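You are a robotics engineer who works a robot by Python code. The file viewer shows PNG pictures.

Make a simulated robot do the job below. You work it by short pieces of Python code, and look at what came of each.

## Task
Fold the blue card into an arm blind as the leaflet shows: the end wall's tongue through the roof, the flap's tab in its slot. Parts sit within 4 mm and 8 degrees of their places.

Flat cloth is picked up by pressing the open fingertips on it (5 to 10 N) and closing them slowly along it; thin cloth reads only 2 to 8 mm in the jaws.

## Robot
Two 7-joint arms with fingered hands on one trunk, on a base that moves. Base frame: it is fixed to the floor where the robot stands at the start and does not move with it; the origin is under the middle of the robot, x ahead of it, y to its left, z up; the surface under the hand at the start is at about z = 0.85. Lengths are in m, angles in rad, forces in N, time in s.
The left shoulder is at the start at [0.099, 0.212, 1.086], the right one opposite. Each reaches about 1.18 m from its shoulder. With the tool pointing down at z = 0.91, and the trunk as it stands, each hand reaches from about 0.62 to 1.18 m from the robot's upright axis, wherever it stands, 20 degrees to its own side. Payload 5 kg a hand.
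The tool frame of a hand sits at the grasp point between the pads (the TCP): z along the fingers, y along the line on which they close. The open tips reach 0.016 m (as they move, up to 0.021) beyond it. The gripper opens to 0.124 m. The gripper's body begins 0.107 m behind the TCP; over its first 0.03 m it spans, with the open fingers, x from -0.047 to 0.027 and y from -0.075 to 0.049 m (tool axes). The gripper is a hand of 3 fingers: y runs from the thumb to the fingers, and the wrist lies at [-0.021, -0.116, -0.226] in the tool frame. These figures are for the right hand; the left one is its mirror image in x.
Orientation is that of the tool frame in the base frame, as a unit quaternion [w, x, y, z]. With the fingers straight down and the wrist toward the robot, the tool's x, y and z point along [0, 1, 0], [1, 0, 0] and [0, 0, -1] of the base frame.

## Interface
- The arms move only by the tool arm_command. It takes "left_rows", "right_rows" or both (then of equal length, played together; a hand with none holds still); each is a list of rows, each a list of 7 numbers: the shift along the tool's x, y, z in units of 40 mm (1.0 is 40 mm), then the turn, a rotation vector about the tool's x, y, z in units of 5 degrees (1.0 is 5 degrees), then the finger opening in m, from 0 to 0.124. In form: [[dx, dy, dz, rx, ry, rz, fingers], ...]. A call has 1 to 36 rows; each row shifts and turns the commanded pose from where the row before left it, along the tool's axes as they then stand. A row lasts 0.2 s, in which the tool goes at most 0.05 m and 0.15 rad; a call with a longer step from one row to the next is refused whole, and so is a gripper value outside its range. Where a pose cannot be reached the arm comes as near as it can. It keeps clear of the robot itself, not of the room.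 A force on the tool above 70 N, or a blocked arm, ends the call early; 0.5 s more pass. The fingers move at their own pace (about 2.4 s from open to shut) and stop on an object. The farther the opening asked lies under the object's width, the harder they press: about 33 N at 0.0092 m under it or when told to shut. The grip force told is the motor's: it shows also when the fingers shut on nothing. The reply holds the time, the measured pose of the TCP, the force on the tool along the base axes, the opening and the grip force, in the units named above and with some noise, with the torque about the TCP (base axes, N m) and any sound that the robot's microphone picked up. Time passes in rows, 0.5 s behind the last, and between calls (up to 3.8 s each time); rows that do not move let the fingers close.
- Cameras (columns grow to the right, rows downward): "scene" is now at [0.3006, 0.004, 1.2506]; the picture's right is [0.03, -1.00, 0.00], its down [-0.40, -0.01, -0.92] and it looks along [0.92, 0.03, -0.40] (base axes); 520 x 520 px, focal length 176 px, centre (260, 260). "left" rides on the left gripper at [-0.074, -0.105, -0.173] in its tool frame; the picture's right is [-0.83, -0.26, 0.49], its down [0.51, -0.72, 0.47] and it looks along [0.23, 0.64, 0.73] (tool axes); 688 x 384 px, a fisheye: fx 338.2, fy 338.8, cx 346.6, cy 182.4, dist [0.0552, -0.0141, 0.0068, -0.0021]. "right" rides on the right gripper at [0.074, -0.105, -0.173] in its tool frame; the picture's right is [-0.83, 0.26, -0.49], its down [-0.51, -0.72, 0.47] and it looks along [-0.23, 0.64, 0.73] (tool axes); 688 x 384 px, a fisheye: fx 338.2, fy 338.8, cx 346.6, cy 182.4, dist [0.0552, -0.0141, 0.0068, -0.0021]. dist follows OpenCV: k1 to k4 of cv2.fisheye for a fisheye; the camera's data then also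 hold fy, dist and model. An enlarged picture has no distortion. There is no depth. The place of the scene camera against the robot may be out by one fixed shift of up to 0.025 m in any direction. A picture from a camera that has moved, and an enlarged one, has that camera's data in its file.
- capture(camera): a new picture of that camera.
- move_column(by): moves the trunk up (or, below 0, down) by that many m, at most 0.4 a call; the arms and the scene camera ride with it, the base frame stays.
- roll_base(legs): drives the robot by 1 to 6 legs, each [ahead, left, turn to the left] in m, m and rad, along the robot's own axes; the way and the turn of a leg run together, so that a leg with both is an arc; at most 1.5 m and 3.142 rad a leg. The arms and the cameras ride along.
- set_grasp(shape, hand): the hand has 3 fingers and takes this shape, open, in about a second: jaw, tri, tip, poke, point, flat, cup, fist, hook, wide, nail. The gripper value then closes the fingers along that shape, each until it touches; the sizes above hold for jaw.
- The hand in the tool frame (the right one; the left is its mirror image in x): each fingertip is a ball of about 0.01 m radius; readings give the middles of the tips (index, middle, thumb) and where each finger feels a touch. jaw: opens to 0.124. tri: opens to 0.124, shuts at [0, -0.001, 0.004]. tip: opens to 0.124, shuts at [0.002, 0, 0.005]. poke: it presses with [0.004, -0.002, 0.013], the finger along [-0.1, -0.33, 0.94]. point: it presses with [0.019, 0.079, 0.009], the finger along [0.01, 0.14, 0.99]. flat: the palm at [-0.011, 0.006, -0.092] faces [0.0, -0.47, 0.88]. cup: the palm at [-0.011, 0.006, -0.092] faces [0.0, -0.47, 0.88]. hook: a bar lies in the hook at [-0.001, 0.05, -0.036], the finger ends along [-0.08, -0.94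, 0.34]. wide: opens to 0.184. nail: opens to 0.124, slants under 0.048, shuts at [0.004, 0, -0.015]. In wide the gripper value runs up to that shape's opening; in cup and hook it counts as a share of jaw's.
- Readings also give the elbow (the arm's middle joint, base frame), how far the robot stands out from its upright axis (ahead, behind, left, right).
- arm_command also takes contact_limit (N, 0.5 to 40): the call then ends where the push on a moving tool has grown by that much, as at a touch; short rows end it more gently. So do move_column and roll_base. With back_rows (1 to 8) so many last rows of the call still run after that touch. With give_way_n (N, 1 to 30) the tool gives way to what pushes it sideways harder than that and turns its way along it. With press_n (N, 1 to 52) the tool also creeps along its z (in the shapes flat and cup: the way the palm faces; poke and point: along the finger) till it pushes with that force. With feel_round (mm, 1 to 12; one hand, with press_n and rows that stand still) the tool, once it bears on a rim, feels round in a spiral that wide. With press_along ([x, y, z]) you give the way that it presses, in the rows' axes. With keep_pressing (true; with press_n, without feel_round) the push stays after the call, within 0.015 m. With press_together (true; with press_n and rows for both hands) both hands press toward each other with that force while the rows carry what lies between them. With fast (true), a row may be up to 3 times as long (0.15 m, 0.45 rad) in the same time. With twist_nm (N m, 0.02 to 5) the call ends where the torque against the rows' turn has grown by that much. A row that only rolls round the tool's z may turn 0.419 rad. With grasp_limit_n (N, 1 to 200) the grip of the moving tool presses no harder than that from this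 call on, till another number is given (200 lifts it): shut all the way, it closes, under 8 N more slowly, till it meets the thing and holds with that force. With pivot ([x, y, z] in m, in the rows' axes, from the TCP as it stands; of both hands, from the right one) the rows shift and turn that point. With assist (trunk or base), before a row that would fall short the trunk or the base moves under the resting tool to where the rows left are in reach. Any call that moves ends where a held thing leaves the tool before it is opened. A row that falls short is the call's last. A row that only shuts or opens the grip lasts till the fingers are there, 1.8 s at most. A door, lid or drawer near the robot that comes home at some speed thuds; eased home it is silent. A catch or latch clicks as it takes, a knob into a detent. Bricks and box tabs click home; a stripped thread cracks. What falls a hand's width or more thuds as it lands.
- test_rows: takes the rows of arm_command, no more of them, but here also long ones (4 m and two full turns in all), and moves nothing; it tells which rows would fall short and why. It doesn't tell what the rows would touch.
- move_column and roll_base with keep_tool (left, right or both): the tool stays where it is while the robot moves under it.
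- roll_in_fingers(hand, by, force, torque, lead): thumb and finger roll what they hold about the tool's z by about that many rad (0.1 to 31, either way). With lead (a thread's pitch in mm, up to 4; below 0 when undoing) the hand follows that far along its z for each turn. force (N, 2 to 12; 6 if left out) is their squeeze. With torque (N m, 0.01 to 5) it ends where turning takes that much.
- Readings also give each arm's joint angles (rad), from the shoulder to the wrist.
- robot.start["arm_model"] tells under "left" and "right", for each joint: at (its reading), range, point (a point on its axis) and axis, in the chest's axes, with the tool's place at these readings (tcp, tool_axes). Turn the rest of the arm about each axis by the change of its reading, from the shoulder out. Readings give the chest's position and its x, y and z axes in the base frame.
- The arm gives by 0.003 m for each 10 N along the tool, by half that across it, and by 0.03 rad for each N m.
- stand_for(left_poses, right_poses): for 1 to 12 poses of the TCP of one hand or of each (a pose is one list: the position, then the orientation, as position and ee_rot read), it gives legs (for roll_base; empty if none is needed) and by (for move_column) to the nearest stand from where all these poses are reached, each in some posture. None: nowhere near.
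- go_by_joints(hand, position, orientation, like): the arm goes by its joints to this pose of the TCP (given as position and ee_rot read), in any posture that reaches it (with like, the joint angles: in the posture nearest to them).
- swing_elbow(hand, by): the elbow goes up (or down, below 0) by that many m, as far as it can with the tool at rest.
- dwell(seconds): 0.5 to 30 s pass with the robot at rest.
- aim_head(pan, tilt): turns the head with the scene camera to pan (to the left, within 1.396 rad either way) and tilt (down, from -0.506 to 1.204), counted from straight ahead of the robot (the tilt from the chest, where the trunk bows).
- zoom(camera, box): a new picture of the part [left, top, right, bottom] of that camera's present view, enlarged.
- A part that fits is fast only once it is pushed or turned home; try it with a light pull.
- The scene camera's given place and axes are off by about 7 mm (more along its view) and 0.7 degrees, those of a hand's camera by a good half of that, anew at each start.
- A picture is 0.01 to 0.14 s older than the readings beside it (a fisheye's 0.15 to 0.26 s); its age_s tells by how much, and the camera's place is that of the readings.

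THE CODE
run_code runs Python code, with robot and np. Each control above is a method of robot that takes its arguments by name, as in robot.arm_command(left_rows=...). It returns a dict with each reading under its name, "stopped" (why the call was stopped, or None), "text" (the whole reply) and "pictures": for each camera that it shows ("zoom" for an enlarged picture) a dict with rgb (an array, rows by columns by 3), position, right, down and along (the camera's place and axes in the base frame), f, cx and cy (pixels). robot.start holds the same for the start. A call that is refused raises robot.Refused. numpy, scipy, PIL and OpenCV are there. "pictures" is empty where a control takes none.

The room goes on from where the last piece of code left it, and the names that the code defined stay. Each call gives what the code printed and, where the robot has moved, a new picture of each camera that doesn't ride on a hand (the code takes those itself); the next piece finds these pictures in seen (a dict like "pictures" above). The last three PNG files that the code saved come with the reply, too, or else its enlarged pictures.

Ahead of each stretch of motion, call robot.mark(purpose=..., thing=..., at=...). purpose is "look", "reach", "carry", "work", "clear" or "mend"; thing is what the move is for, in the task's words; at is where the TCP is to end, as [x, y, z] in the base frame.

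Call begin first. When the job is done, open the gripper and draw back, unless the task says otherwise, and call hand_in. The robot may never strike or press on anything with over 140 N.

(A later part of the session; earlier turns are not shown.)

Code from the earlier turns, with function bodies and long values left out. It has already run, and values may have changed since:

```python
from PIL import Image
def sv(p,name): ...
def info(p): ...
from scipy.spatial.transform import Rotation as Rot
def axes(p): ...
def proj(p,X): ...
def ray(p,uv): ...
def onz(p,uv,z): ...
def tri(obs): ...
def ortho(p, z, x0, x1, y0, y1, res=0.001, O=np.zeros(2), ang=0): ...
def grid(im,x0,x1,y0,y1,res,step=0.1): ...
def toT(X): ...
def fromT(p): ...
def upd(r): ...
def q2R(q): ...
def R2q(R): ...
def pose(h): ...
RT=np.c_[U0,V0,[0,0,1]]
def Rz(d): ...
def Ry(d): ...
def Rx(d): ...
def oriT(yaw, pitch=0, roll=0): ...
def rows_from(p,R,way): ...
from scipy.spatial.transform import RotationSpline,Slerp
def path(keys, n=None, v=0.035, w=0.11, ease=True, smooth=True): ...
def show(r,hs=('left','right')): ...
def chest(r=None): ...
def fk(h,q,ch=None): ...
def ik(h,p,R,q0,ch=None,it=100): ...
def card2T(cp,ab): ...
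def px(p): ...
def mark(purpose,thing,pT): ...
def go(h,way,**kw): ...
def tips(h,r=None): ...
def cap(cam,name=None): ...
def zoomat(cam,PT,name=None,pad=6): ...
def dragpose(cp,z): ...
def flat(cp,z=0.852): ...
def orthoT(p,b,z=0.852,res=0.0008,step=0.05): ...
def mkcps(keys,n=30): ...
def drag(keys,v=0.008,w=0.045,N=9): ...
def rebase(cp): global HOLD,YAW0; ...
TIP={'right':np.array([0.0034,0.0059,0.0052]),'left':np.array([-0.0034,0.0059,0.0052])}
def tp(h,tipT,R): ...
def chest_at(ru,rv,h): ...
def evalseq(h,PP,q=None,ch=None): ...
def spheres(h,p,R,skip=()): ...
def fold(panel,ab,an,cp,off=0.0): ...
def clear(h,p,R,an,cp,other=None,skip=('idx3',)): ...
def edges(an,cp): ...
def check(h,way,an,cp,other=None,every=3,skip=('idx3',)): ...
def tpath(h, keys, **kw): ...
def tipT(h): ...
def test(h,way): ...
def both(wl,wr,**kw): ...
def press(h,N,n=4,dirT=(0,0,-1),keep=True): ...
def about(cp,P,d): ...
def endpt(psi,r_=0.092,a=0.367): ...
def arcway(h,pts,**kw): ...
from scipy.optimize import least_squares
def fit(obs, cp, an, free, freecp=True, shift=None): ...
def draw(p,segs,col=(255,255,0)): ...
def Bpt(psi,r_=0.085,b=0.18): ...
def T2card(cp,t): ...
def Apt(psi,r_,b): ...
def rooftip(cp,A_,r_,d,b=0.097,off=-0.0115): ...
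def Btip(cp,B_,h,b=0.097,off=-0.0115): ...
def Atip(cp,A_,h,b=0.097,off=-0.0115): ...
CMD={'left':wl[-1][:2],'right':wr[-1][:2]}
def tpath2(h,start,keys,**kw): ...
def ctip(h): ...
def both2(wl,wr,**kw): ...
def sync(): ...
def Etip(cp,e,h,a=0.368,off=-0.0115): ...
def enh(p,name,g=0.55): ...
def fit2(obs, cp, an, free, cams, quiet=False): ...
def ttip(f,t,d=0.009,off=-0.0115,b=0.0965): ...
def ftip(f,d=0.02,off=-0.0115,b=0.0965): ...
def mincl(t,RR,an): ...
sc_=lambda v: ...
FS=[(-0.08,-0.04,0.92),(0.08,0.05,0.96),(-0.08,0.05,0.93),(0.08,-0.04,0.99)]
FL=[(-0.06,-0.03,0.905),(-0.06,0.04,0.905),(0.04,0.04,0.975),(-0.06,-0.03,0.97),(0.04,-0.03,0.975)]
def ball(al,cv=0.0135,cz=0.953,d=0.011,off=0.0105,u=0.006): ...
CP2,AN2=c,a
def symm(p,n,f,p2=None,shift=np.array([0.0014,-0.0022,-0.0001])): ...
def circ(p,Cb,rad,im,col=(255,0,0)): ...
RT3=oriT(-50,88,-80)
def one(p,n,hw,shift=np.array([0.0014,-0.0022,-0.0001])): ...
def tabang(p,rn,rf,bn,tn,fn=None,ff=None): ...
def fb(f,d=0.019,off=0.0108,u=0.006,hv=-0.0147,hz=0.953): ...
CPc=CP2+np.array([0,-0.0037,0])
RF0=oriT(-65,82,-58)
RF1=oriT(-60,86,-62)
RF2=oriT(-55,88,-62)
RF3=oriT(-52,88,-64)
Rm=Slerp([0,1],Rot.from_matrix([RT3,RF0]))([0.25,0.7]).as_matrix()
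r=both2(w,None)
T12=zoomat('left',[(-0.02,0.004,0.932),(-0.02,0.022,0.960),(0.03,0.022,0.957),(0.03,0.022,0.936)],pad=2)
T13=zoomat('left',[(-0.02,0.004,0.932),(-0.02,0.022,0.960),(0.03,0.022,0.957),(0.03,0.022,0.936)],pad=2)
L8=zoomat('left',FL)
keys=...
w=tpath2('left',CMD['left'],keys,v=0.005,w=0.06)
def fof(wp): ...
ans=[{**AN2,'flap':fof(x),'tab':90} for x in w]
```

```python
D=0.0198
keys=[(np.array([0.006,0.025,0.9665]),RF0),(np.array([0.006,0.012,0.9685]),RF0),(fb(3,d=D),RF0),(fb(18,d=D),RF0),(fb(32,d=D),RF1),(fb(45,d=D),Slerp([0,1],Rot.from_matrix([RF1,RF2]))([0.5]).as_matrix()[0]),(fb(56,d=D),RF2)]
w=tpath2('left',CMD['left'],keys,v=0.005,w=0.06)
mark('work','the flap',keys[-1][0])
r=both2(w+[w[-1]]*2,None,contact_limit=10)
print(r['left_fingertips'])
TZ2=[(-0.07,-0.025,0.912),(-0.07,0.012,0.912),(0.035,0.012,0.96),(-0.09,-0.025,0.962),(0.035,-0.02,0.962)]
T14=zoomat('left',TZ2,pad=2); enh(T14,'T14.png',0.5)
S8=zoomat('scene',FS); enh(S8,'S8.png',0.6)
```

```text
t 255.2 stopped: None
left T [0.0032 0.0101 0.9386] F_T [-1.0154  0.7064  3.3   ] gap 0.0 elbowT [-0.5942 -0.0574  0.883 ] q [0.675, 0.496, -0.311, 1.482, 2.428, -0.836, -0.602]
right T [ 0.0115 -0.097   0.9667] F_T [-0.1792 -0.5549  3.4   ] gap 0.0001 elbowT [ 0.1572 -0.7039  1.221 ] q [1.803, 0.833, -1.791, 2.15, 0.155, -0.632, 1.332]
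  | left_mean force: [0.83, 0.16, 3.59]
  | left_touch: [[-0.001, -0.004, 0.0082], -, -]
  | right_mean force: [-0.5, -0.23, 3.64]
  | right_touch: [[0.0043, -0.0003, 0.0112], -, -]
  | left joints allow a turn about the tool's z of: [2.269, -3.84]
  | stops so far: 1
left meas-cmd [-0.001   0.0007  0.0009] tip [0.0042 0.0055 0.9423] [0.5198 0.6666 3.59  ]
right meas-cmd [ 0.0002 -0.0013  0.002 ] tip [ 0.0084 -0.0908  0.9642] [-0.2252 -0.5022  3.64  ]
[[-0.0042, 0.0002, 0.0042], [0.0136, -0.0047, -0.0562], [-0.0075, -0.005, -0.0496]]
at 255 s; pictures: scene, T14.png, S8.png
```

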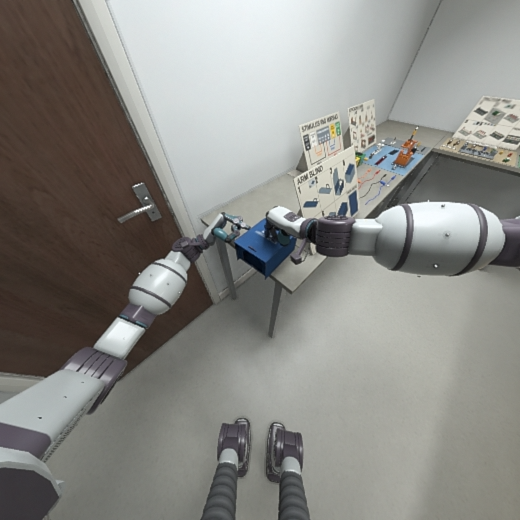

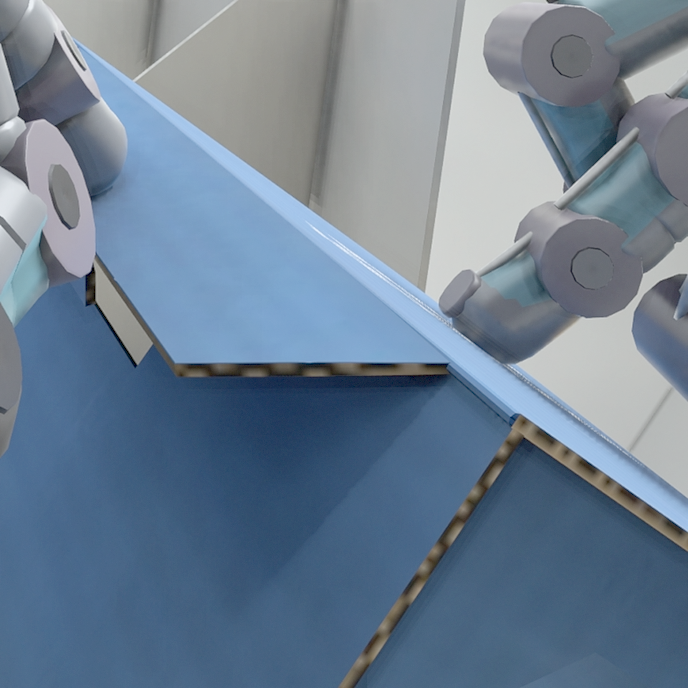

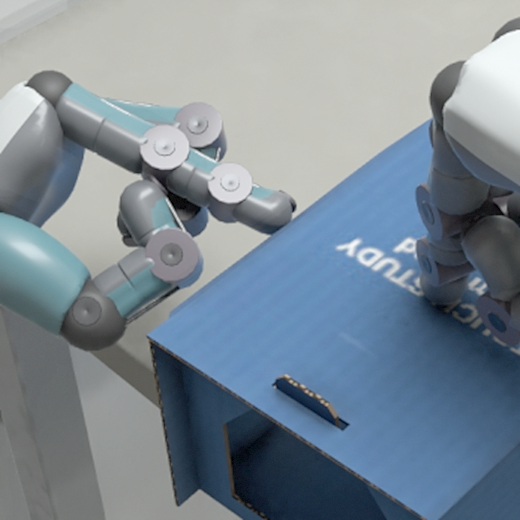

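```python
rc=one(T14,(521,416),96.4); fr=one(T14,(447,363),83.5); fc=one(T14,(176,362),67.1); sb=one(T14,(136,367),24.7); sbf=one(T14,(85,305),-24.7)
print('roof corner',rc,'flap root',fr,'flap corner',fc,'slot bot',sb,sbf)
print('flap angle',np.degrees(np.arctan2(fr[1]-fc[1],fc[0]-fr[0])),np.linalg.norm(fc-fr))
print('before: root',one(L8,(542,515),83.5),'corner',one(L8,(364,369),67.1),'roofc',one(L8,(600,579),96.4),'slot',one(L8,(251,441),24.7))
T15=zoomat('left',[(-0.03,-0.018,0.915),(-0.03,0.004,0.915),(0.03,0.004,0.935),(0.03,-0.018,0.915),(-0.03,-0.018,0.935)],pad=2); enh(T15,'T15.png',0.5)
pr=cap('right'); enh(pr,'pr.png',0.7)
```

```text
roof corner [-4.8625 -1.1806] flap root [-4.1693 -1.9573] flap corner [ 15.6736 -22.6811] slot bot [ -4.8796 -35.7585] [-15.8098 -42.2252]
flap angle 46.24394742607531 28.691713157494508
before: root [-0.5556 -1.5673] corner [27.9355 -0.3144] roofc [ 0.1684 -1.5461] slot [  1.526  -35.0963]
at 255 s; pictures: T15.png, pr.png
```

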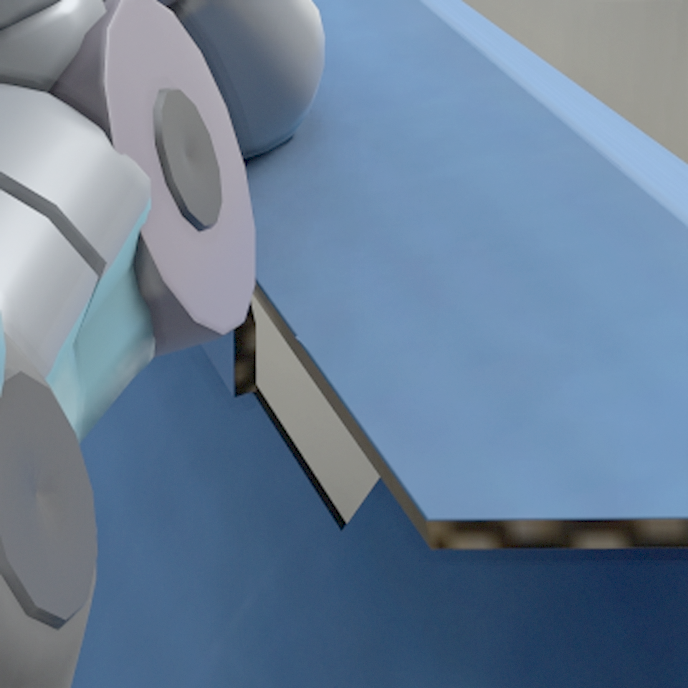

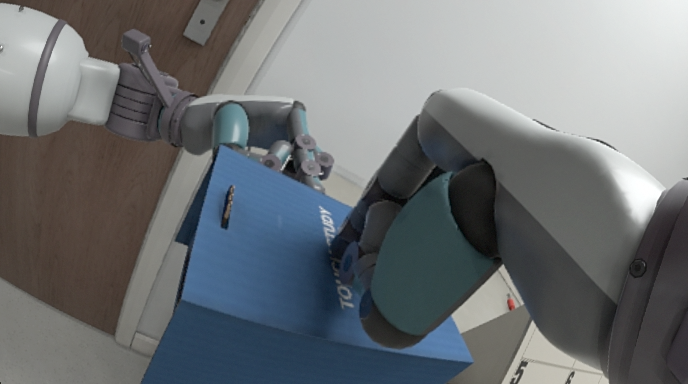

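```python
tt_=one(T15,(234,396),17.7); ti=one(T15,(254,391),17.7); sb=one(T15,(342,529),24.7); rt=one(T15,(297,337),22.9); fc=one(T15,(428,518),67.1)
H=np.array([-4.6,-2.4])
print('tip outer',tt_,np.linalg.norm(tt_-H),'tip inner',ti,np.linalg.norm(ti-H),'root',rt,np.linalg.norm(rt-H),'slot bottom',sb,np.linalg.norm(sb-H),'fc',fc)
print('tab abs',np.degrees(np.arctan2(rt[1]-tt_[1],tt_[0]-rt[0])))
im=np.ascontiguousarray(np.asarray(T14['rgb']).astype(np.uint8))
circ(T14,tips('right')[0],0.01,im); circ(T14,tips('left')[0],0.01,im); Image.fromarray(im).save('d2.png')
```

```text
tip outer [  5.4889 -33.4034] 32.60361897407838 tip inner [  4.3387 -32.2411] 31.15109716678505 root [  6.6938 -26.0221] 26.183060804929838 slot bottom [ -4.8244 -35.8799] 33.48062012017975 fc [ 15.7491 -22.7802]
tab abs 99.27099024093835
at 255 s; pictures: d2.png
```

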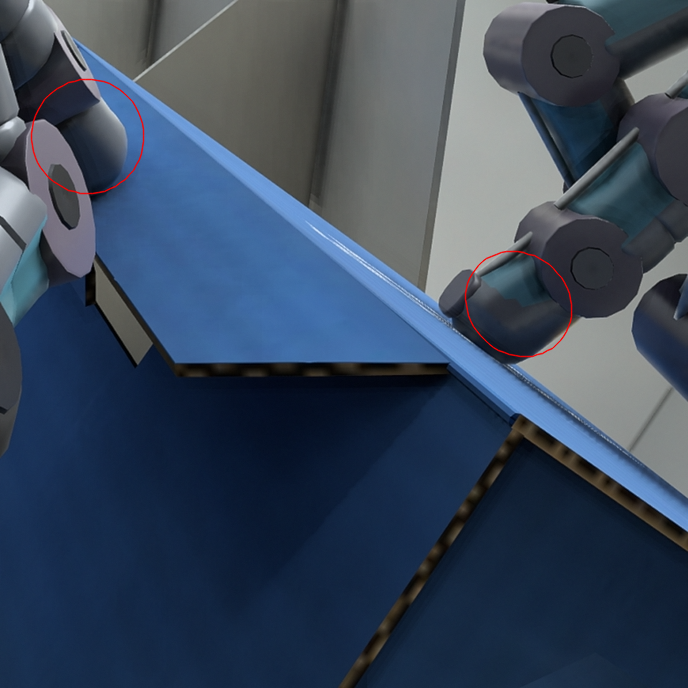

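```python
print(one(T15,(255,280),22.9), one(T14,(80,41),-96.4))
R7=zoomat('right',[(-0.1,-0.165,0.955),(-0.1,0.0,0.955),(0.11,-0.165,0.955),(0.0,0.02,0.955)]); enh(R7,'R7.png',0.6)
L9=zoomat('left',[(-0.1,-0.02,0.85),(-0.1,-0.10,0.97),(0.1,0.0,0.85),(0.1,0.0,0.96),(-0.06,0.02,0.93)]); enh(L9,'L9.png',0.6)
```

```text
[ 12.2953 -24.2139] [-6.19   -0.1446]
at 255 s; pictures: R7.png, L9.png
```

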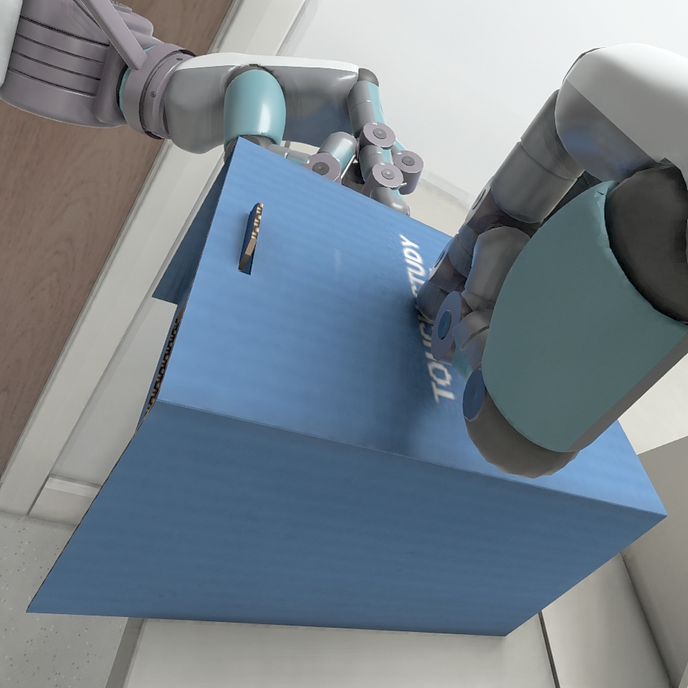

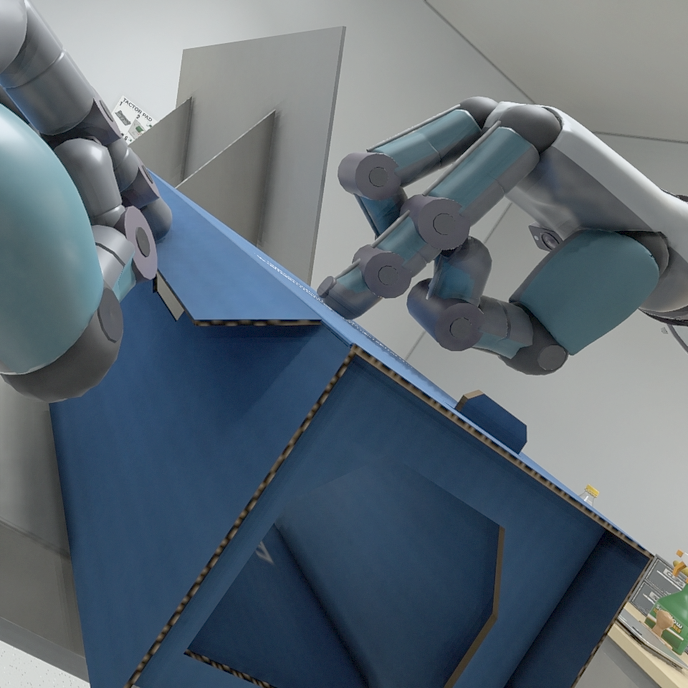

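```python
o=-0.001
obs=[(R7,(239,137),'roof',(0,0.193),o),(R7,(159,400),'roof',(0.1425,0.193),o),(R7,(667,516),'roof',(0.1425,0),o),(R7,(27,612),'A',(0.245,0.193),o),(R7,(506,636),'A',(0.245,0),o),(R7,(152,297),'B',(0.384,0.193),o),
(T14,(521,416),'roof',(0,0.193),o),(T14,(447,363),'flap',(0,0.18),o),(T14,(176,362),'flap',(-0.0285,0.163),o),(T14,(136,367),'B',(0.454,0.1205),o),(T14,(85,305),'tab',(-0.042,0.1145),o),(L9,(655,556),'roof',(0.1425,0.193),o),(L9,(354,346),'roof',(0,0.193),o)]
def fit3(obs,cp,an,free,groups):
    n=len(free)
    def un(x):
        c=x[:3]*[0.01,0.01,1]+np.array(cp); a=dict(an); a.update({k:x[3+i] for i,k in enumerate(free)}); return c,a,x[3+n:].reshape(-1,3)*0.01
    def res(x):
        c,a,s=un(x); out=[]
        for p,uv,pn,ab,off in obs:
            X=fromT(fold(pn,ab,a,c,off))[0]
            for j,gq in enumerate(groups):
                if any(p is q for q in gq): X=X+s[j]
            o_,d=ray(p,uv); e=(X-o_)-d*((X-o_)@d); out+=list(e*1000)
        return np.r_[out,(s*np.array([300]+[60]*(len(groups)-1))[:,None]).ravel()]
    x0=np.r_[0,0,0,[an.get(k,0) for k in free],np.zeros(3*len(groups))].astype(float)
    s=least_squares(res,x0,loss='soft_l1'); c,a,sh=un(s.x)
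    print('cp',c,{k:round(float(v),1) for k,v in a.items()},'shiftT',(sh@RT).round(4).tolist(),'res',np.round(np.linalg.norm(s.fun[:3*len(obs)].reshape(-1,3),axis=1),1))
    return c,a
c3,a3=fit3(obs,CPc,{**AN2,'flap':50,'tab':88,'B':89},['B','A','roof','flap','tab'],[[R7],[T14,L9]])
for n_,pn,ab in [('hinge','flap',(0,0.0965)),('tabcrease','flap',(-0.0285,0.0965)),('tabtip','tab',(-0.042,0.0965)),('Btop','B',(0.4865,0.0965)),('slot top','B',(0.4605,0.0965)),('slot bot','B',(0.454,0.0965))]:
    print(n_,fold(pn,ab,a3,c3)[0])
print(toT(tips('left'))[0])
```

```text
cp [ 0.0134 -0.0889 93.5322] {'end': 90.0, 'B': 89.6, 'A': 89.5, 'roof': 90.1, 'flap': 48.9, 'tab': 92.8} shiftT [[-0.0001, -0.0, 0.0007], [0.0019, 0.0006, -0.0036]] res [0.4 0.8 0.6 0.3 0.6 0.7 0.3 0.3 0.6 0.4 0.4 1.1 0.3]
hinge [ 0.0089 -0.0169  0.9543]
tabcrease [0.0078 0.002  0.9329]
tabtip [ 0.0083 -0.0071  0.9244]
Btop [ 0.009  -0.0188  0.9535]
slot top [ 0.009  -0.019   0.9275]
slot bot [ 0.009 -0.019  0.921]
[0.0042 0.0055 0.9423]
at 255 s; pictures: none, as the robot has not moved
```

```python
def fb2(f,d): return fb(f,d=d,off=0.0088,u=0.0065,hv=-0.0172,hz=0.954)
print(ctip('left'),fb2(49,0.0237))
keys=[(fb2(60,0.0215),RF2),(fb2(72,0.020),Slerp([0,1],Rot.from_matrix([RF2,RF3]))([0.5]).as_matrix()[0])]
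w=tpath2('left',CMD['left'],keys,n=5)
check('left',w,[{**a3,'flap':f_} for f_ in(52,57,63,69,72)],c3,other=pose('right'),every=2)
mark('work','the flap',keys[-1][0])
r=both2(w+[w[-1]]*2,None,contact_limit=6)
print(r['left_fingertips'])
T16=zoomat('left',[(-0.03,-0.018,0.912),(-0.03,0.004,0.912),(0.03,0.004,0.935),(0.03,-0.018,0.915),(-0.065,-0.018,0.935)],pad=2); enh(T16,'T16.png',0.5)
T17=zoomat('left',TZ2,pad=2); enh(T17,'T17.png',0.5)
```

```text
[0.006  0.0053 0.9426] [0.0065 0.005  0.9419]
0 [0.006 0.004 0.941] {'B': (26, 'th1'), 'roof': (32, 'th2'), 'flap': (8, 'th1'), 'tab': (20, 'idx2'), 'end': (30, 'th1')}
2 [ 0.007 -0.001  0.938] {'B': (21, 'th1'), 'roof': (28, 'th2'), 'flap': (8, 'th1'), 'tab': (20, 'idx2'), 'end': (24, 'th1')}
4 [ 0.007 -0.003  0.938] {'B': (18, 'th1'), 'roof': (26, 'th2'), 'flap': (9, 'th1'), 'tab': (23, 'idx2'), 'end': (22, 'th1')}
t 257.0 stopped: None
left T [0.0043 0.0026 0.9322] F_T [0.1056 2.6151 2.9   ] gap 0.0 elbowT [-0.6047 -0.061   0.8824] q [0.654, 0.499, -0.325, 1.51, 2.436, -0.785, -0.607]
right T [ 0.0116 -0.0971  0.9667] F_T [ 0.3099 -0.6588  4.3   ] gap 0.0001 elbowT [ 0.1572 -0.7039  1.221 ] q [1.803, 0.833, -1.791, 2.152, 0.155, -0.632, 1.332]
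  | left_mean force: [0.72, 1.89, 2.8]
  | left_touch: [[-0.0044, -0.0035, 0.0098], -, -]
  | right_mean force: [-0.67, -1.13, 3.99]
  | right_touch: [[0.0042, -0.0007, 0.0111], -, -]
  | left joints allow a turn about the tool's z of: [2.269, -3.665]
  | stops so far: 1
left meas-cmd [-0.0002  0.0013 -0.0006] tip [ 0.0055 -0.0019  0.9359] [-0.7012  1.8971  2.8   ]
right meas-cmd [ 0.0003 -0.0015  0.002 ] tip [ 0.0085 -0.091   0.9642] [ 0.2388 -1.2918  3.99  ]
[[-0.0042, 0.0002, 0.0042], [0.0136, -0.0047, -0.0562], [-0.0075, -0.005, -0.0496]]
at 257 s; pictures: scene, T16.png, T17.png
```

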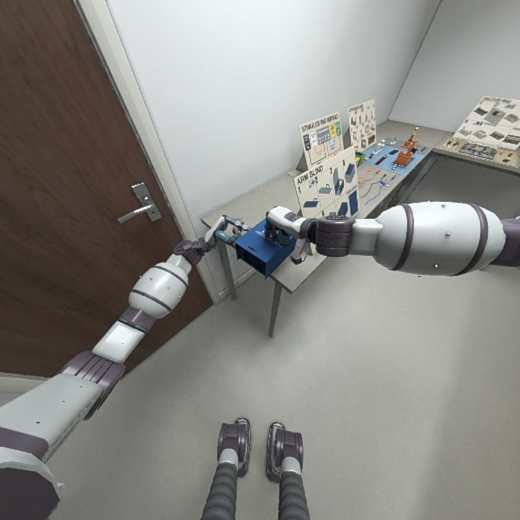

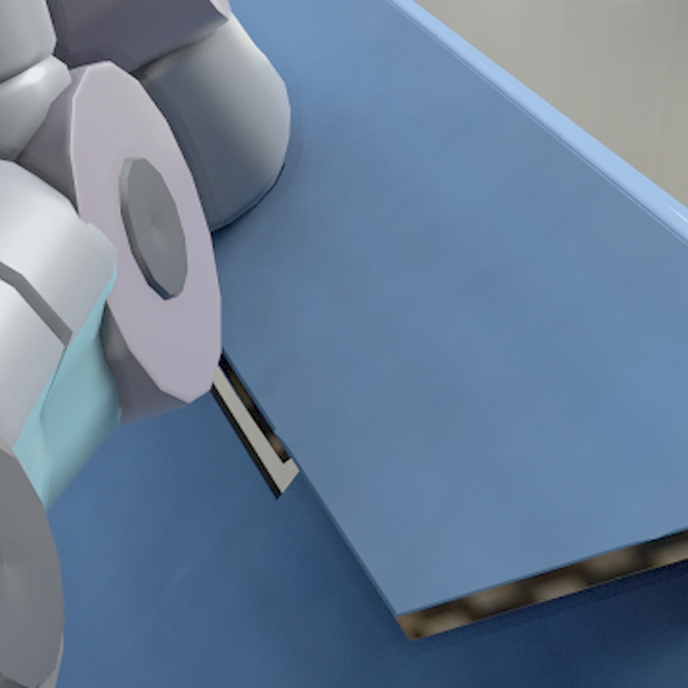

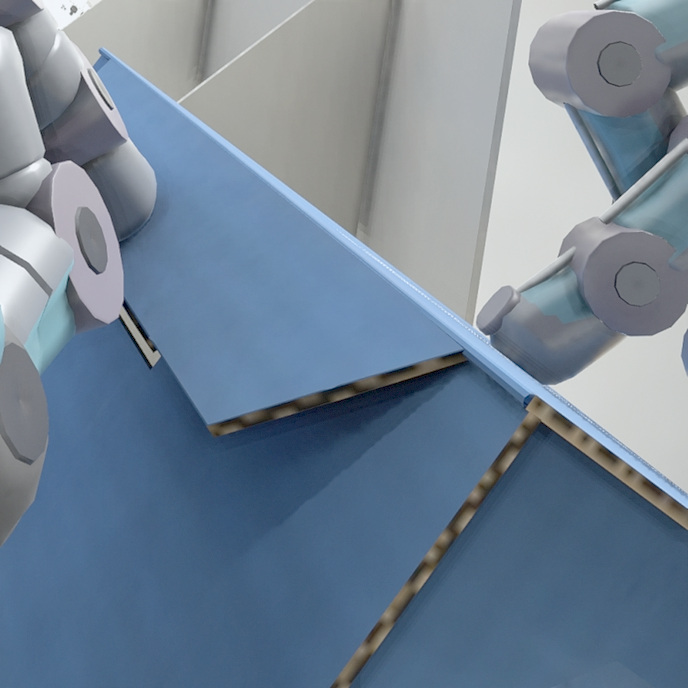

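```python
keys=[(fb2(84,0.019),RF3),(fb2(97,0.0185),RF3)]
w=tpath2('left',CMD['left'],keys,n=7)
mark('work',"the flap's tab into its slot",keys[-1][0])
r=both2(w+[w[-1]]*2,None,contact_limit=4.5)
print(r['left_fingertips'])
T18=zoomat('left',TZ2,pad=2); enh(T18,'T18.png',0.5)
```

```text
t 259.4 stopped: None
left T [ 0.0037 -0.0029  0.9304] F_T [-1.2838  6.1816  3.3   ] gap 0.0 elbowT [-0.6098 -0.0687  0.8756] q [0.627, 0.499, -0.323, 1.548, 2.423, -0.731, -0.595]
right T [ 0.0109 -0.0972  0.9661] F_T [ 0.2701 -3.3492  4.4   ] gap 0.0001 elbowT [ 0.1572 -0.7039  1.221 ] q [1.805, 0.833, -1.792, 2.152, 0.157, -0.632, 1.332]
  | left_mean force: [3.03, 4.6, 3.55]
  | left_touch: [[-0.0069, -0.0021, 0.0099], -, -]
  | right_mean force: [-1.46, -2.61, 3.93]
  | right_touch: [[0.0042, -0.0003, 0.0107], -, -]
  | left joints allow a turn about the tool's z of: [2.443, -3.665]
  | heard: click
  | stops so far: 1
left meas-cmd [-0.0007  0.0039  0.0008] tip [ 0.005  -0.0073  0.9341] [-0.7444  5.4577  3.55  ]
right meas-cmd [-0.0004 -0.0016  0.0014] tip [ 0.0078 -0.0911  0.9636] [ 0.6176 -2.9261  3.93  ]
[[-0.0042, 0.0002, 0.0042], [0.0136, -0.0047, -0.0562], [-0.0075, -0.005, -0.0496]]
at 259 s; pictures: scene, T18.png
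```

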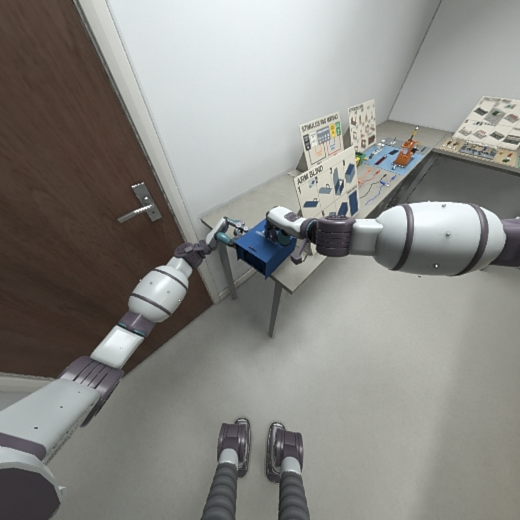

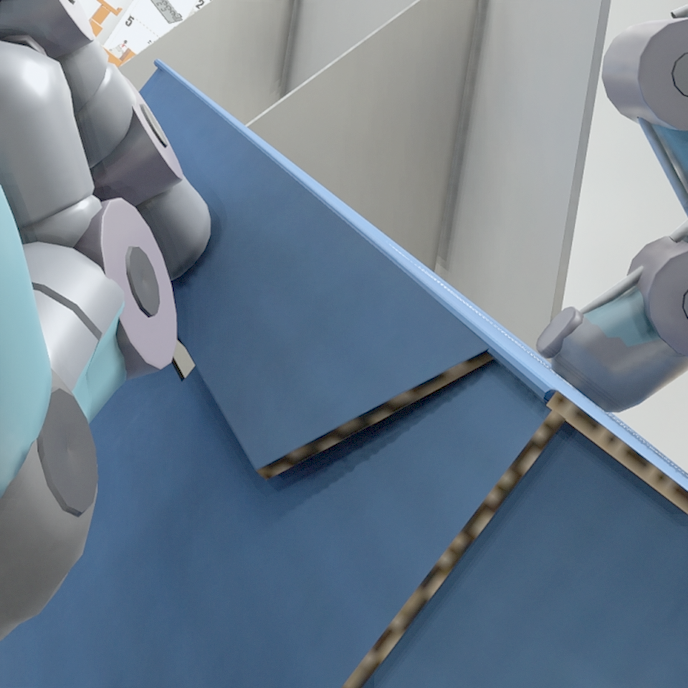

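```python
R8=zoomat('right',[(-0.1,-0.165,0.955),(-0.1,0.0,0.955),(0.11,-0.165,0.955),(0.0,0.02,0.955)]); enh(R8,'R8.png',0.6)
L10=zoomat('left',[(-0.1,-0.02,0.85),(-0.1,-0.10,0.97),(0.1,0.0,0.85),(0.1,0.0,0.96),(-0.06,0.02,0.93)]); enh(L10,'L10.png',0.5)
obs=[(T18,(553,391),'roof',(0,0.193),o),(T18,(487,350),'flap',(0,0.18),o),(T18,(256,470),'flap',(-0.0285,0.163),o),(T18,(183,381),'B',(0.454,0.1205),o),(T18,(157,60),'roof',(0,0),o)]
c4,a4=fit3(obs,c3,{**a3,'flap':85},['flap'],[[T18]])
```

```text
cp [ 0.011  -0.0881 92.83  ] {'end': 90.0, 'B': 89.6, 'A': 89.5, 'roof': 90.1, 'flap': 84.5, 'tab': 92.8} shiftT [[-0.0, -0.0, -0.0022]] res [0.6 0.5 0.  0.2 0.2]
at 259 s; pictures: R8.png, L10.png
```

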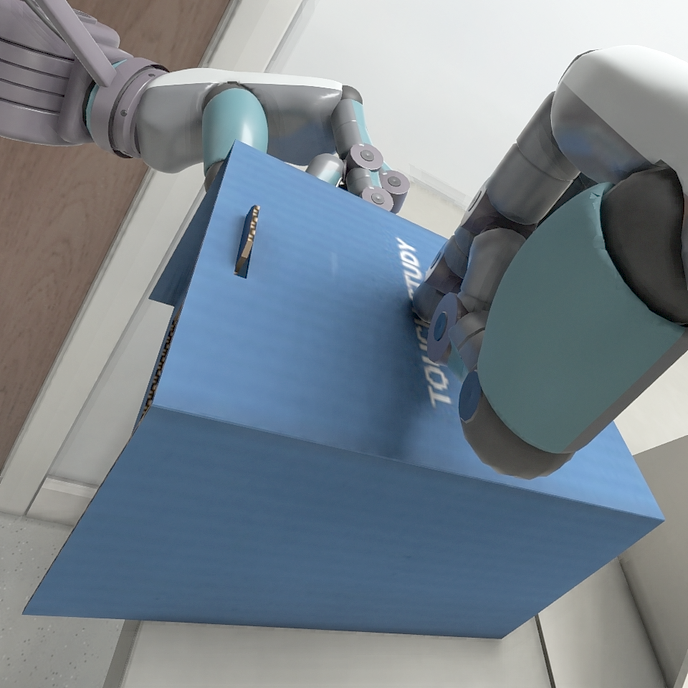

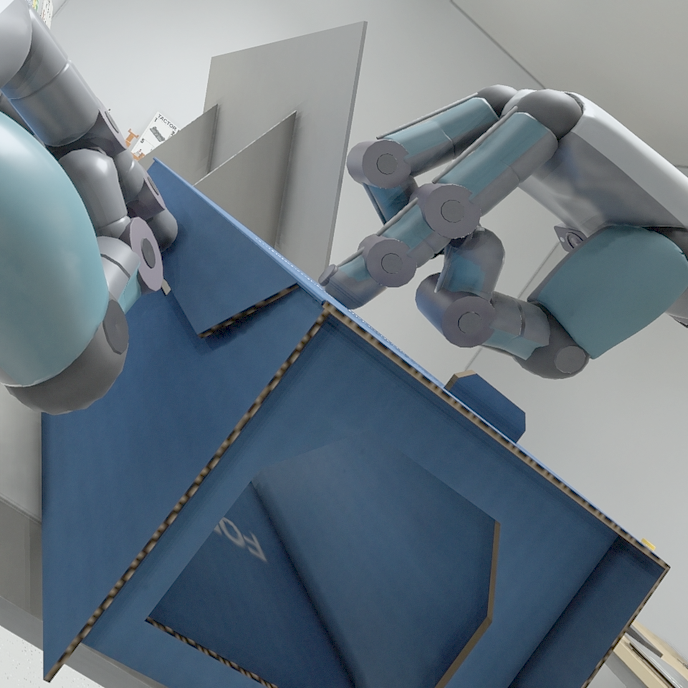

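```python
k=ctip('left')+np.array([0,-0.003,0.0003])
w=tpath2('left',CMD['left'],[(k,RF3)],n=3)
mark('work',"the flap's tab into its slot",k)
r=both2(w+[w[-1]]*5,None,contact_limit=4)
T19=zoomat('left',TZ2,pad=2); enh(T19,'T19.png',0.5)
```

```text
t 261.5 stopped: None
left T [ 0.0041 -0.0086  0.9308] F_T [-1.7547  5.5046  3.3   ] gap 0.0 elbowT [-0.6111 -0.07    0.8791] q [0.623, 0.497, -0.323, 1.553, 2.419, -0.73, -0.595]
right T [ 0.0111 -0.0972  0.9661] F_T [-0.1618 -2.3987  3.5   ] gap 0.0001 elbowT [ 0.1572 -0.7039  1.221 ] q [1.805, 0.833, -1.792, 2.152, 0.157, -0.632, 1.332]
  | left_mean force: [2.13, 4.63, 3.21]
  | left_touch: [[-0.0057, -0.0016, 0.0111], -, -]
  | right_mean force: [-1.54, -2.4, 3.93]
  | right_touch: [[0.004, -0.0004, 0.0107], -, -]
  | left joints allow a turn about the tool's z of: [2.443, -3.665]
  | stops so far: 1
left meas-cmd [-0.0002  0.0012  0.0009] tip [ 0.0073 -0.0115  0.9362] [-1.442   4.8882  3.21  ]
right meas-cmd [-0.0003 -0.0016  0.0014] tip [ 0.008  -0.0911  0.9636] [ 0.4192 -2.8206  3.93  ]
at 262 s; pictures: scene, T19.png
```

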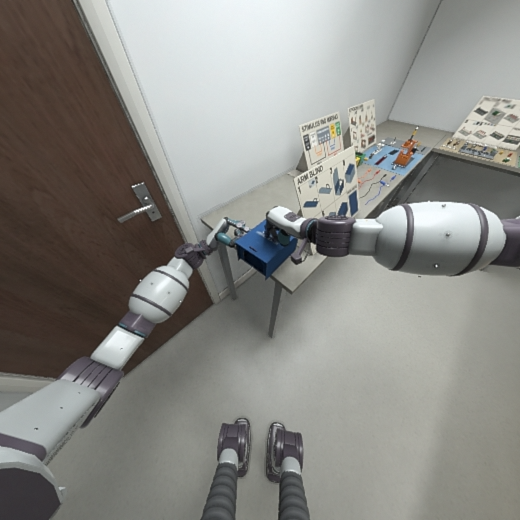

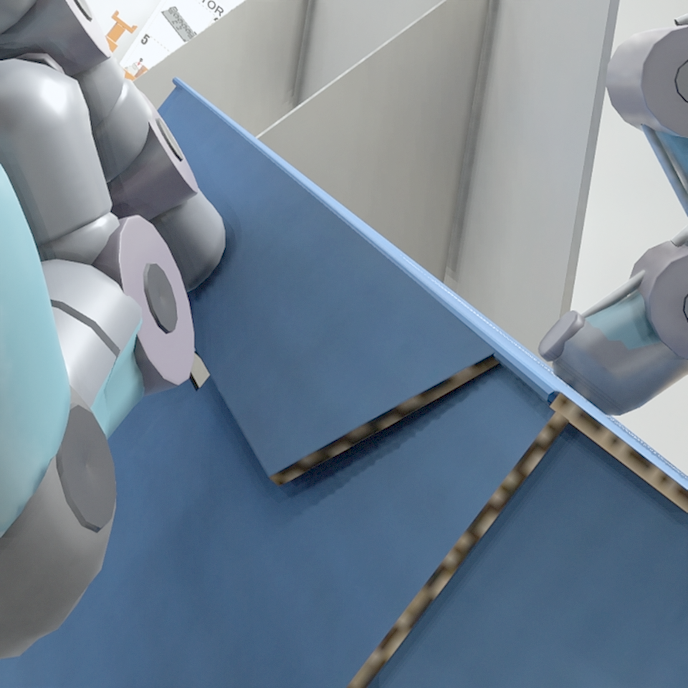

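```python
obs=[(T19,(557,392),'roof',(0,0.193),o),(T19,(493,354),'flap',(0,0.18),o),(T19,(271,476),'flap',(-0.0285,0.163),o),(T19,(197,390),'B',(0.454,0.1205),o),(T19,(176,78),'roof',(0,0),o)]
c5,a5=fit3(obs,c3,{**a3,'flap':85},['flap'],[[T19]])
R9=zoomat('right',[(-0.1,-0.165,0.955),(-0.1,0.0,0.955),(0.11,-0.165,0.955),(0.0,0.02,0.955)]); enh(R9,'R9.png',0.6)
T20=zoomat('left',[(-0.09,-0.02,0.92),(-0.055,-0.012,0.92),(-0.09,-0.022,0.958),(-0.06,-0.012,0.958)],pad=2); enh(T20,'T20.png',0.45)
```

```text
cp [ 0.0132 -0.091  92.4929] {'end': 90.0, 'B': 89.6, 'A': 89.5, 'roof': 90.1, 'flap': 85.7, 'tab': 92.8} shiftT [[-0.0, -0.0, -0.0028]] res [0.5 0.6 0.1 0.2 0.1]
at 262 s; pictures: R9.png, T20.png
```

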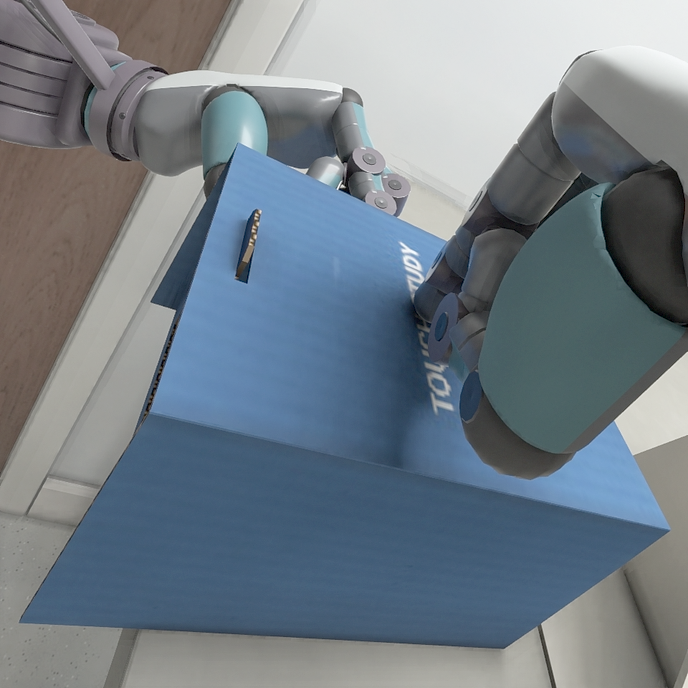

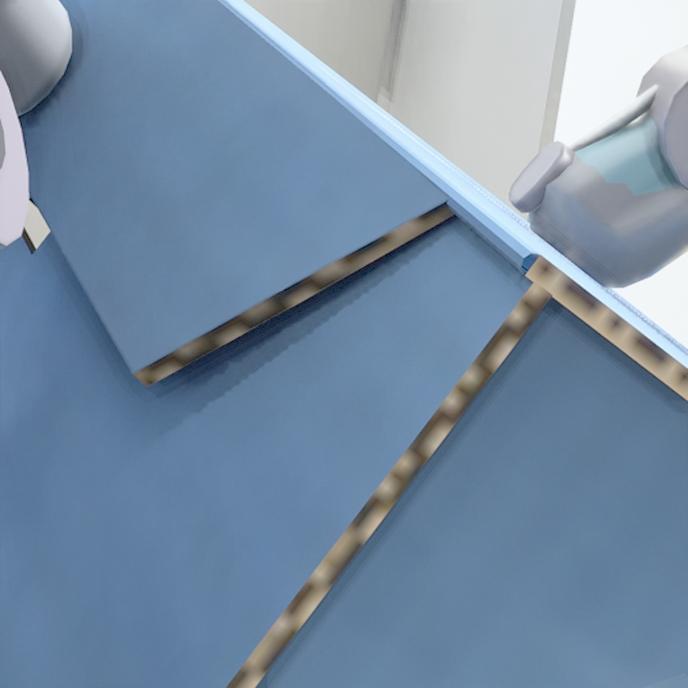

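```python
k0=ctip('left')
keys=[(k0+np.array([0,0.008,0.002]),RF3),(k0+np.array([-0.012,0.034,0.002]),RF3)]
w=tpath2('left',CMD['left'],keys,v=0.008)
check('left',w,a5,c5,other=pose('right'),every=3)
mark('clear','the flap',keys[-1][0])
r=both2(w+[w[-1]]*2,None)
T21=zoomat('left',TZ2,pad=8); enh(T21,'T21.png',0.5)
L11=zoomat('left',[(-0.1,-0.02,0.85),(-0.1,-0.10,0.97),(0.1,0.0,0.85),(0.1,0.0,0.96),(-0.06,0.02,0.93)]); enh(L11,'L11.png',0.5)
```

```text
0 [ 0.007 -0.011  0.936] {'B': (9, 'th1'), 'roof': (20, 'th2'), 'flap': (7, 'th1'), 'tab': (23, 'idx2'), 'end': (12, 'th1')}
3 [0.003 0.007 0.937] {'B': (26, 'th1'), 'roof': (35, 'th2'), 'flap': (24, 'th1'), 'tab': (39, 'idx2'), 'end': (28, 'th1')}
6 [-0.006  0.02   0.937] {'B': (40, 'th1'), 'flap': (39, 'th1'), 'end': (42, 'th1')}
t 263.7 stopped: None
left T [-0.0074  0.0247  0.9308] F_T [ 0.4804  0.818  -0.2   ] gap 0.0 elbowT [-0.6137 -0.0626  0.8818] q [0.641, 0.515, -0.291, 1.506, 2.431, -0.785, -0.586]
right T [ 0.0118 -0.0958  0.967 ] F_T [-0.0848 -0.2069  3.6   ] gap 0.0001 elbowT [ 0.1572 -0.7039  1.221 ] q [1.803, 0.831, -1.791, 2.152, 0.155, -0.632, 1.332]
  | left_mean force: [-0.35, 0.33, -0.07]
  | right_mean force: [-0.88, -0.23, 3.84]
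  | right_touch: [[0.004, -0.0005, 0.0102], -, -]
  | left joints allow a turn about the tool's z of: [2.269, -3.665]
  | stops so far: 1
left meas-cmd [ 0.0002  0.0006 -0.0011] tip [-0.0058  0.021   0.9351] [-0.4807  0.0183 -0.07  ]
right meas-cmd [ 0.0005 -0.0001  0.0023] tip [ 0.0087 -0.0896  0.9644] [-0.5114 -0.7522  3.84  ]
at 264 s; pictures: scene, T21.png, L11.png
```

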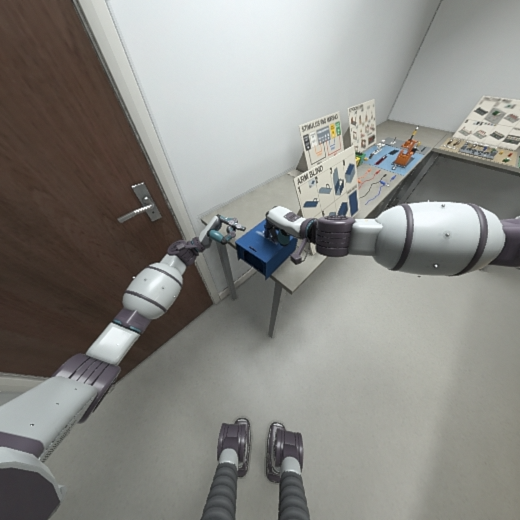

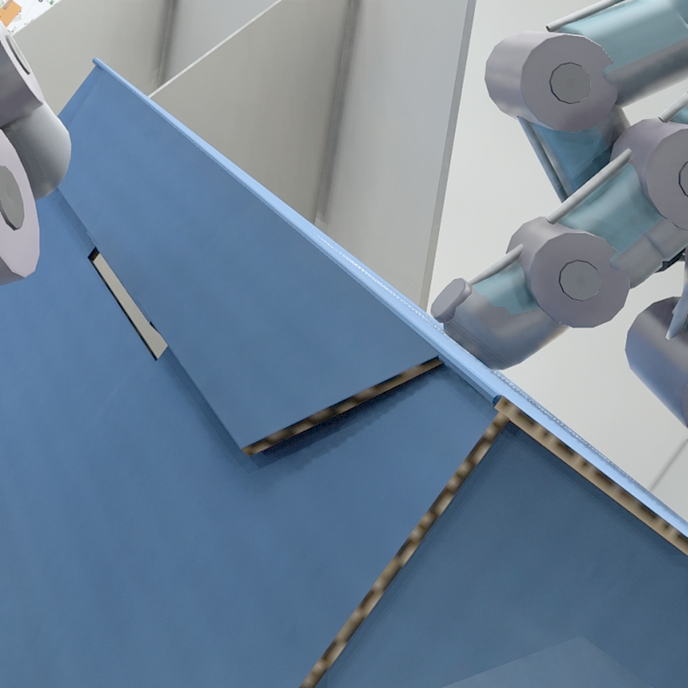

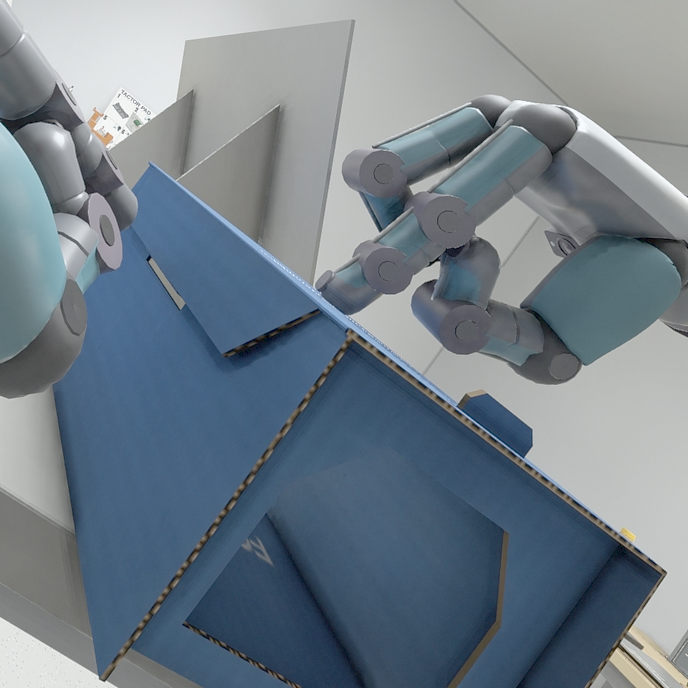

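```python
obs=[(T21,(502,396),'roof',(0,0.193),o),(T21,(437,356),'flap',(-0.001,0.18),o),(T21,(243,449),'flap',(-0.0285,0.1635),o),(T21,(156,360),'B',(0.454,0.1205),o),(T21,(87,257),'B',(0.454,0.0715),o),(T21,(95,58),'roof',(0,0),o),
(L11,(666,572),'roof',(0.1425,0.193),o),(L11,(100,679),'B',(0.384,0.193),o),(T21,(501,411),'B',(0.4855,0.193),o)]
c6,a6=fit3(obs,c5,{**a5,'flap':85},['B','A','flap'],[[T21,L11]])
T22=zoomat('left',[(-0.065,-0.02,0.915),(-0.055,-0.008,0.915),(-0.065,-0.022,0.94),(0.035,-0.016,0.92),(0.035,-0.016,0.93)],pad=2); enh(T22,'T22.png',0.45)
Image.fromarray(draw(T21,edges({**a6,'flap':90},c6))).save('d.png')
```

```text
cp [ 0.0163 -0.0907 92.8542] {'end': 90.0, 'B': 89.7, 'A': 89.5, 'roof': 90.1, 'flap': 84.7, 'tab': 92.8} shiftT [[-0.0, -0.0, -0.0019]] res [0.3 0.7 0.7 0.9 0.8 0.3 0.4 0.3 1.2]
at 264 s; pictures: T22.png, d.png
```

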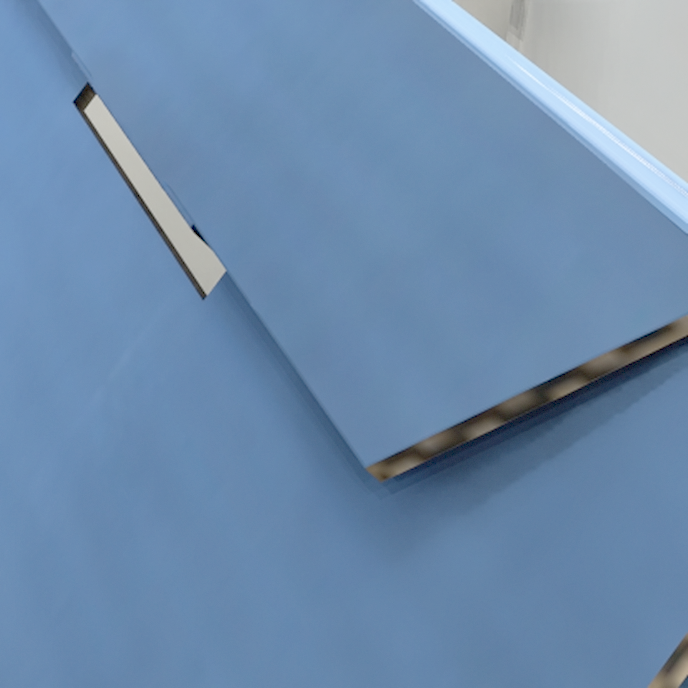

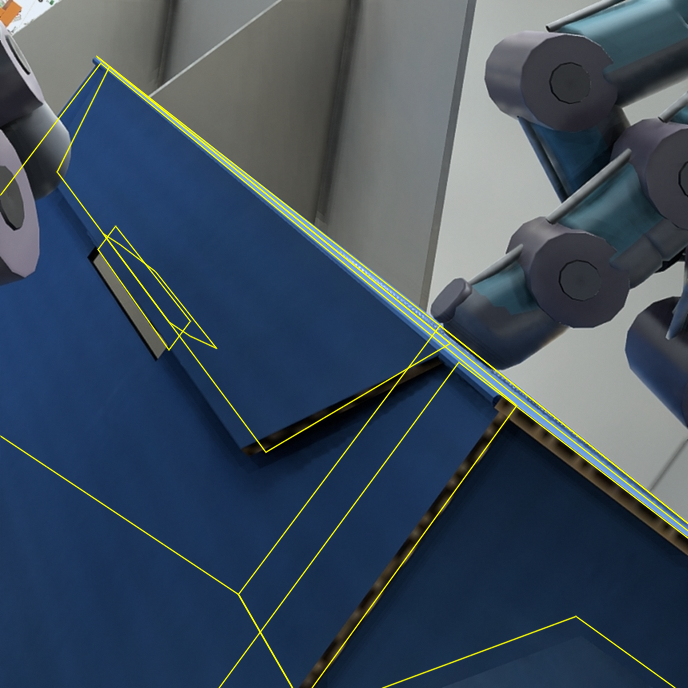

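```python
CMD['right']=pose('right'); RR=CMD['right'][1]; t0=ctip('right')
keys=[(t0+np.array([0,-0.003,0.025]),RR),(np.array([-0.025,-0.135,1.045]),RR),(np.array([-0.07,-0.21,1.08]),RR)]
w=tpath2('right',CMD['right'],keys,v=0.022)
check('right',w,a6,c6,other=pose('left'),every=2)
tr_=robot.test_rows(right_rows=rows_from(*CMD['right'],w))['text']; print(len(w),tr_[:150])
if tr_.startswith('every row'):
    mark('clear','the roof',keys[-1][0])
    r=both2(None,w)
    T23=zoomat('left',TZ2,pad=8); enh(T23,'T23.png',0.5)
    L12=zoomat('left',[(-0.1,-0.02,0.85),(-0.1,-0.16,0.97),(-0.1,-0.16,0.85),(0.1,0.0,0.85),(0.1,0.0,0.96),(-0.06,0.02,0.93)]); enh(L12,'L12.png',0.5)
    R10=zoomat('right',[(-0.1,-0.165,0.85),(-0.1,0.0,0.97),(0.11,-0.165,0.85),(0.11,0.0,0.96)]); enh(R10,'R10.png',0.6)
```

```text
0 [ 0.009 -0.093  0.974] {'A': (25, 'th1'), 'roof': (25, 'th1')}
11 right hand would fall short: row 10, 11 (row 10: joint 4 at its end (1 is at the shoulder); short by 0.01 m and 0.0 rad; the last pose is in reach wit
at 264 s; pictures: scene
```

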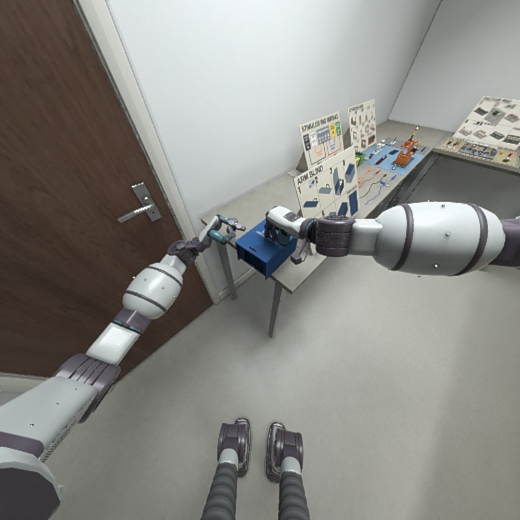

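```python
keys=[(t0+np.array([0,-0.003,0.025]),RR),(np.array([-0.008,-0.115,1.04]),RR),(np.array([-0.025,-0.155,1.085]),RR)]
w=tpath2('right',CMD['right'],keys,v=0.022)
check('right',w,a6,c6,other=pose('left'),every=2)
tr_=robot.test_rows(right_rows=rows_from(*CMD['right'],w))['text']; print(len(w),tr_[:250])
if tr_.startswith('every row'):
    mark('clear','the roof',keys[-1][0])
    r=both2(None,w)
    T23=zoomat('left',TZ2,pad=8); enh(T23,'T23.png',0.5)
    L12=zoomat('left',[(-0.1,-0.02,0.85),(-0.1,-0.16,0.97),(-0.1,-0.16,0.85),(0.1,0.0,0.85),(0.1,0.0,0.96),(-0.06,0.02,0.93)]); enh(L12,'L12.png',0.5)
    R10=zoomat('right',[(-0.1,-0.165,0.85),(-0.1,0.0,0.97),(0.11,-0.165,0.85),(0.11,0.0,0.96)]); enh(R10,'R10.png',0.6)
```

```text
0 [ 0.009 -0.093  0.973] {'A': (24, 'th1'), 'roof': (24, 'th1')}
9 every row is in reach
right fingertips at the last pose, as now bent (base frame): [[0.534, 0.046, 1.084], [0.516, 0.01, 1.135], [0.506, 0.028, 1.129]]
t 265.9 stopped: None
left T [-0.0082  0.0248  0.9314] F_T [0.3012 0.2632 0.2   ] gap 0.0 elbowT [-0.6132 -0.0624  0.8842] q [0.641, 0.517, -0.29, 1.508, 2.431, -0.785, -0.585]
right T [-0.0214 -0.1584  1.0862] F_T [0.0753 0.0658 0.1   ] gap 0.0001 elbowT [ 0.1497 -0.7625  1.2977] q [2.037, 0.965, -1.787, 2.391, 0.415, -0.728, 1.262]
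  | right joints allow a turn about the tool's z of: [1.92, -0.873]
  | stops so far: 1
left meas-cmd [-0.0006  0.0007 -0.0005] tip [-0.0065  0.0211  0.9357] 
right meas-cmd [ 0.0001  0.0003 -0.0017] tip [-0.0254 -0.1547  1.0825]
at 266 s; pictures: scene, T23.png, L12.png, R10.png
```

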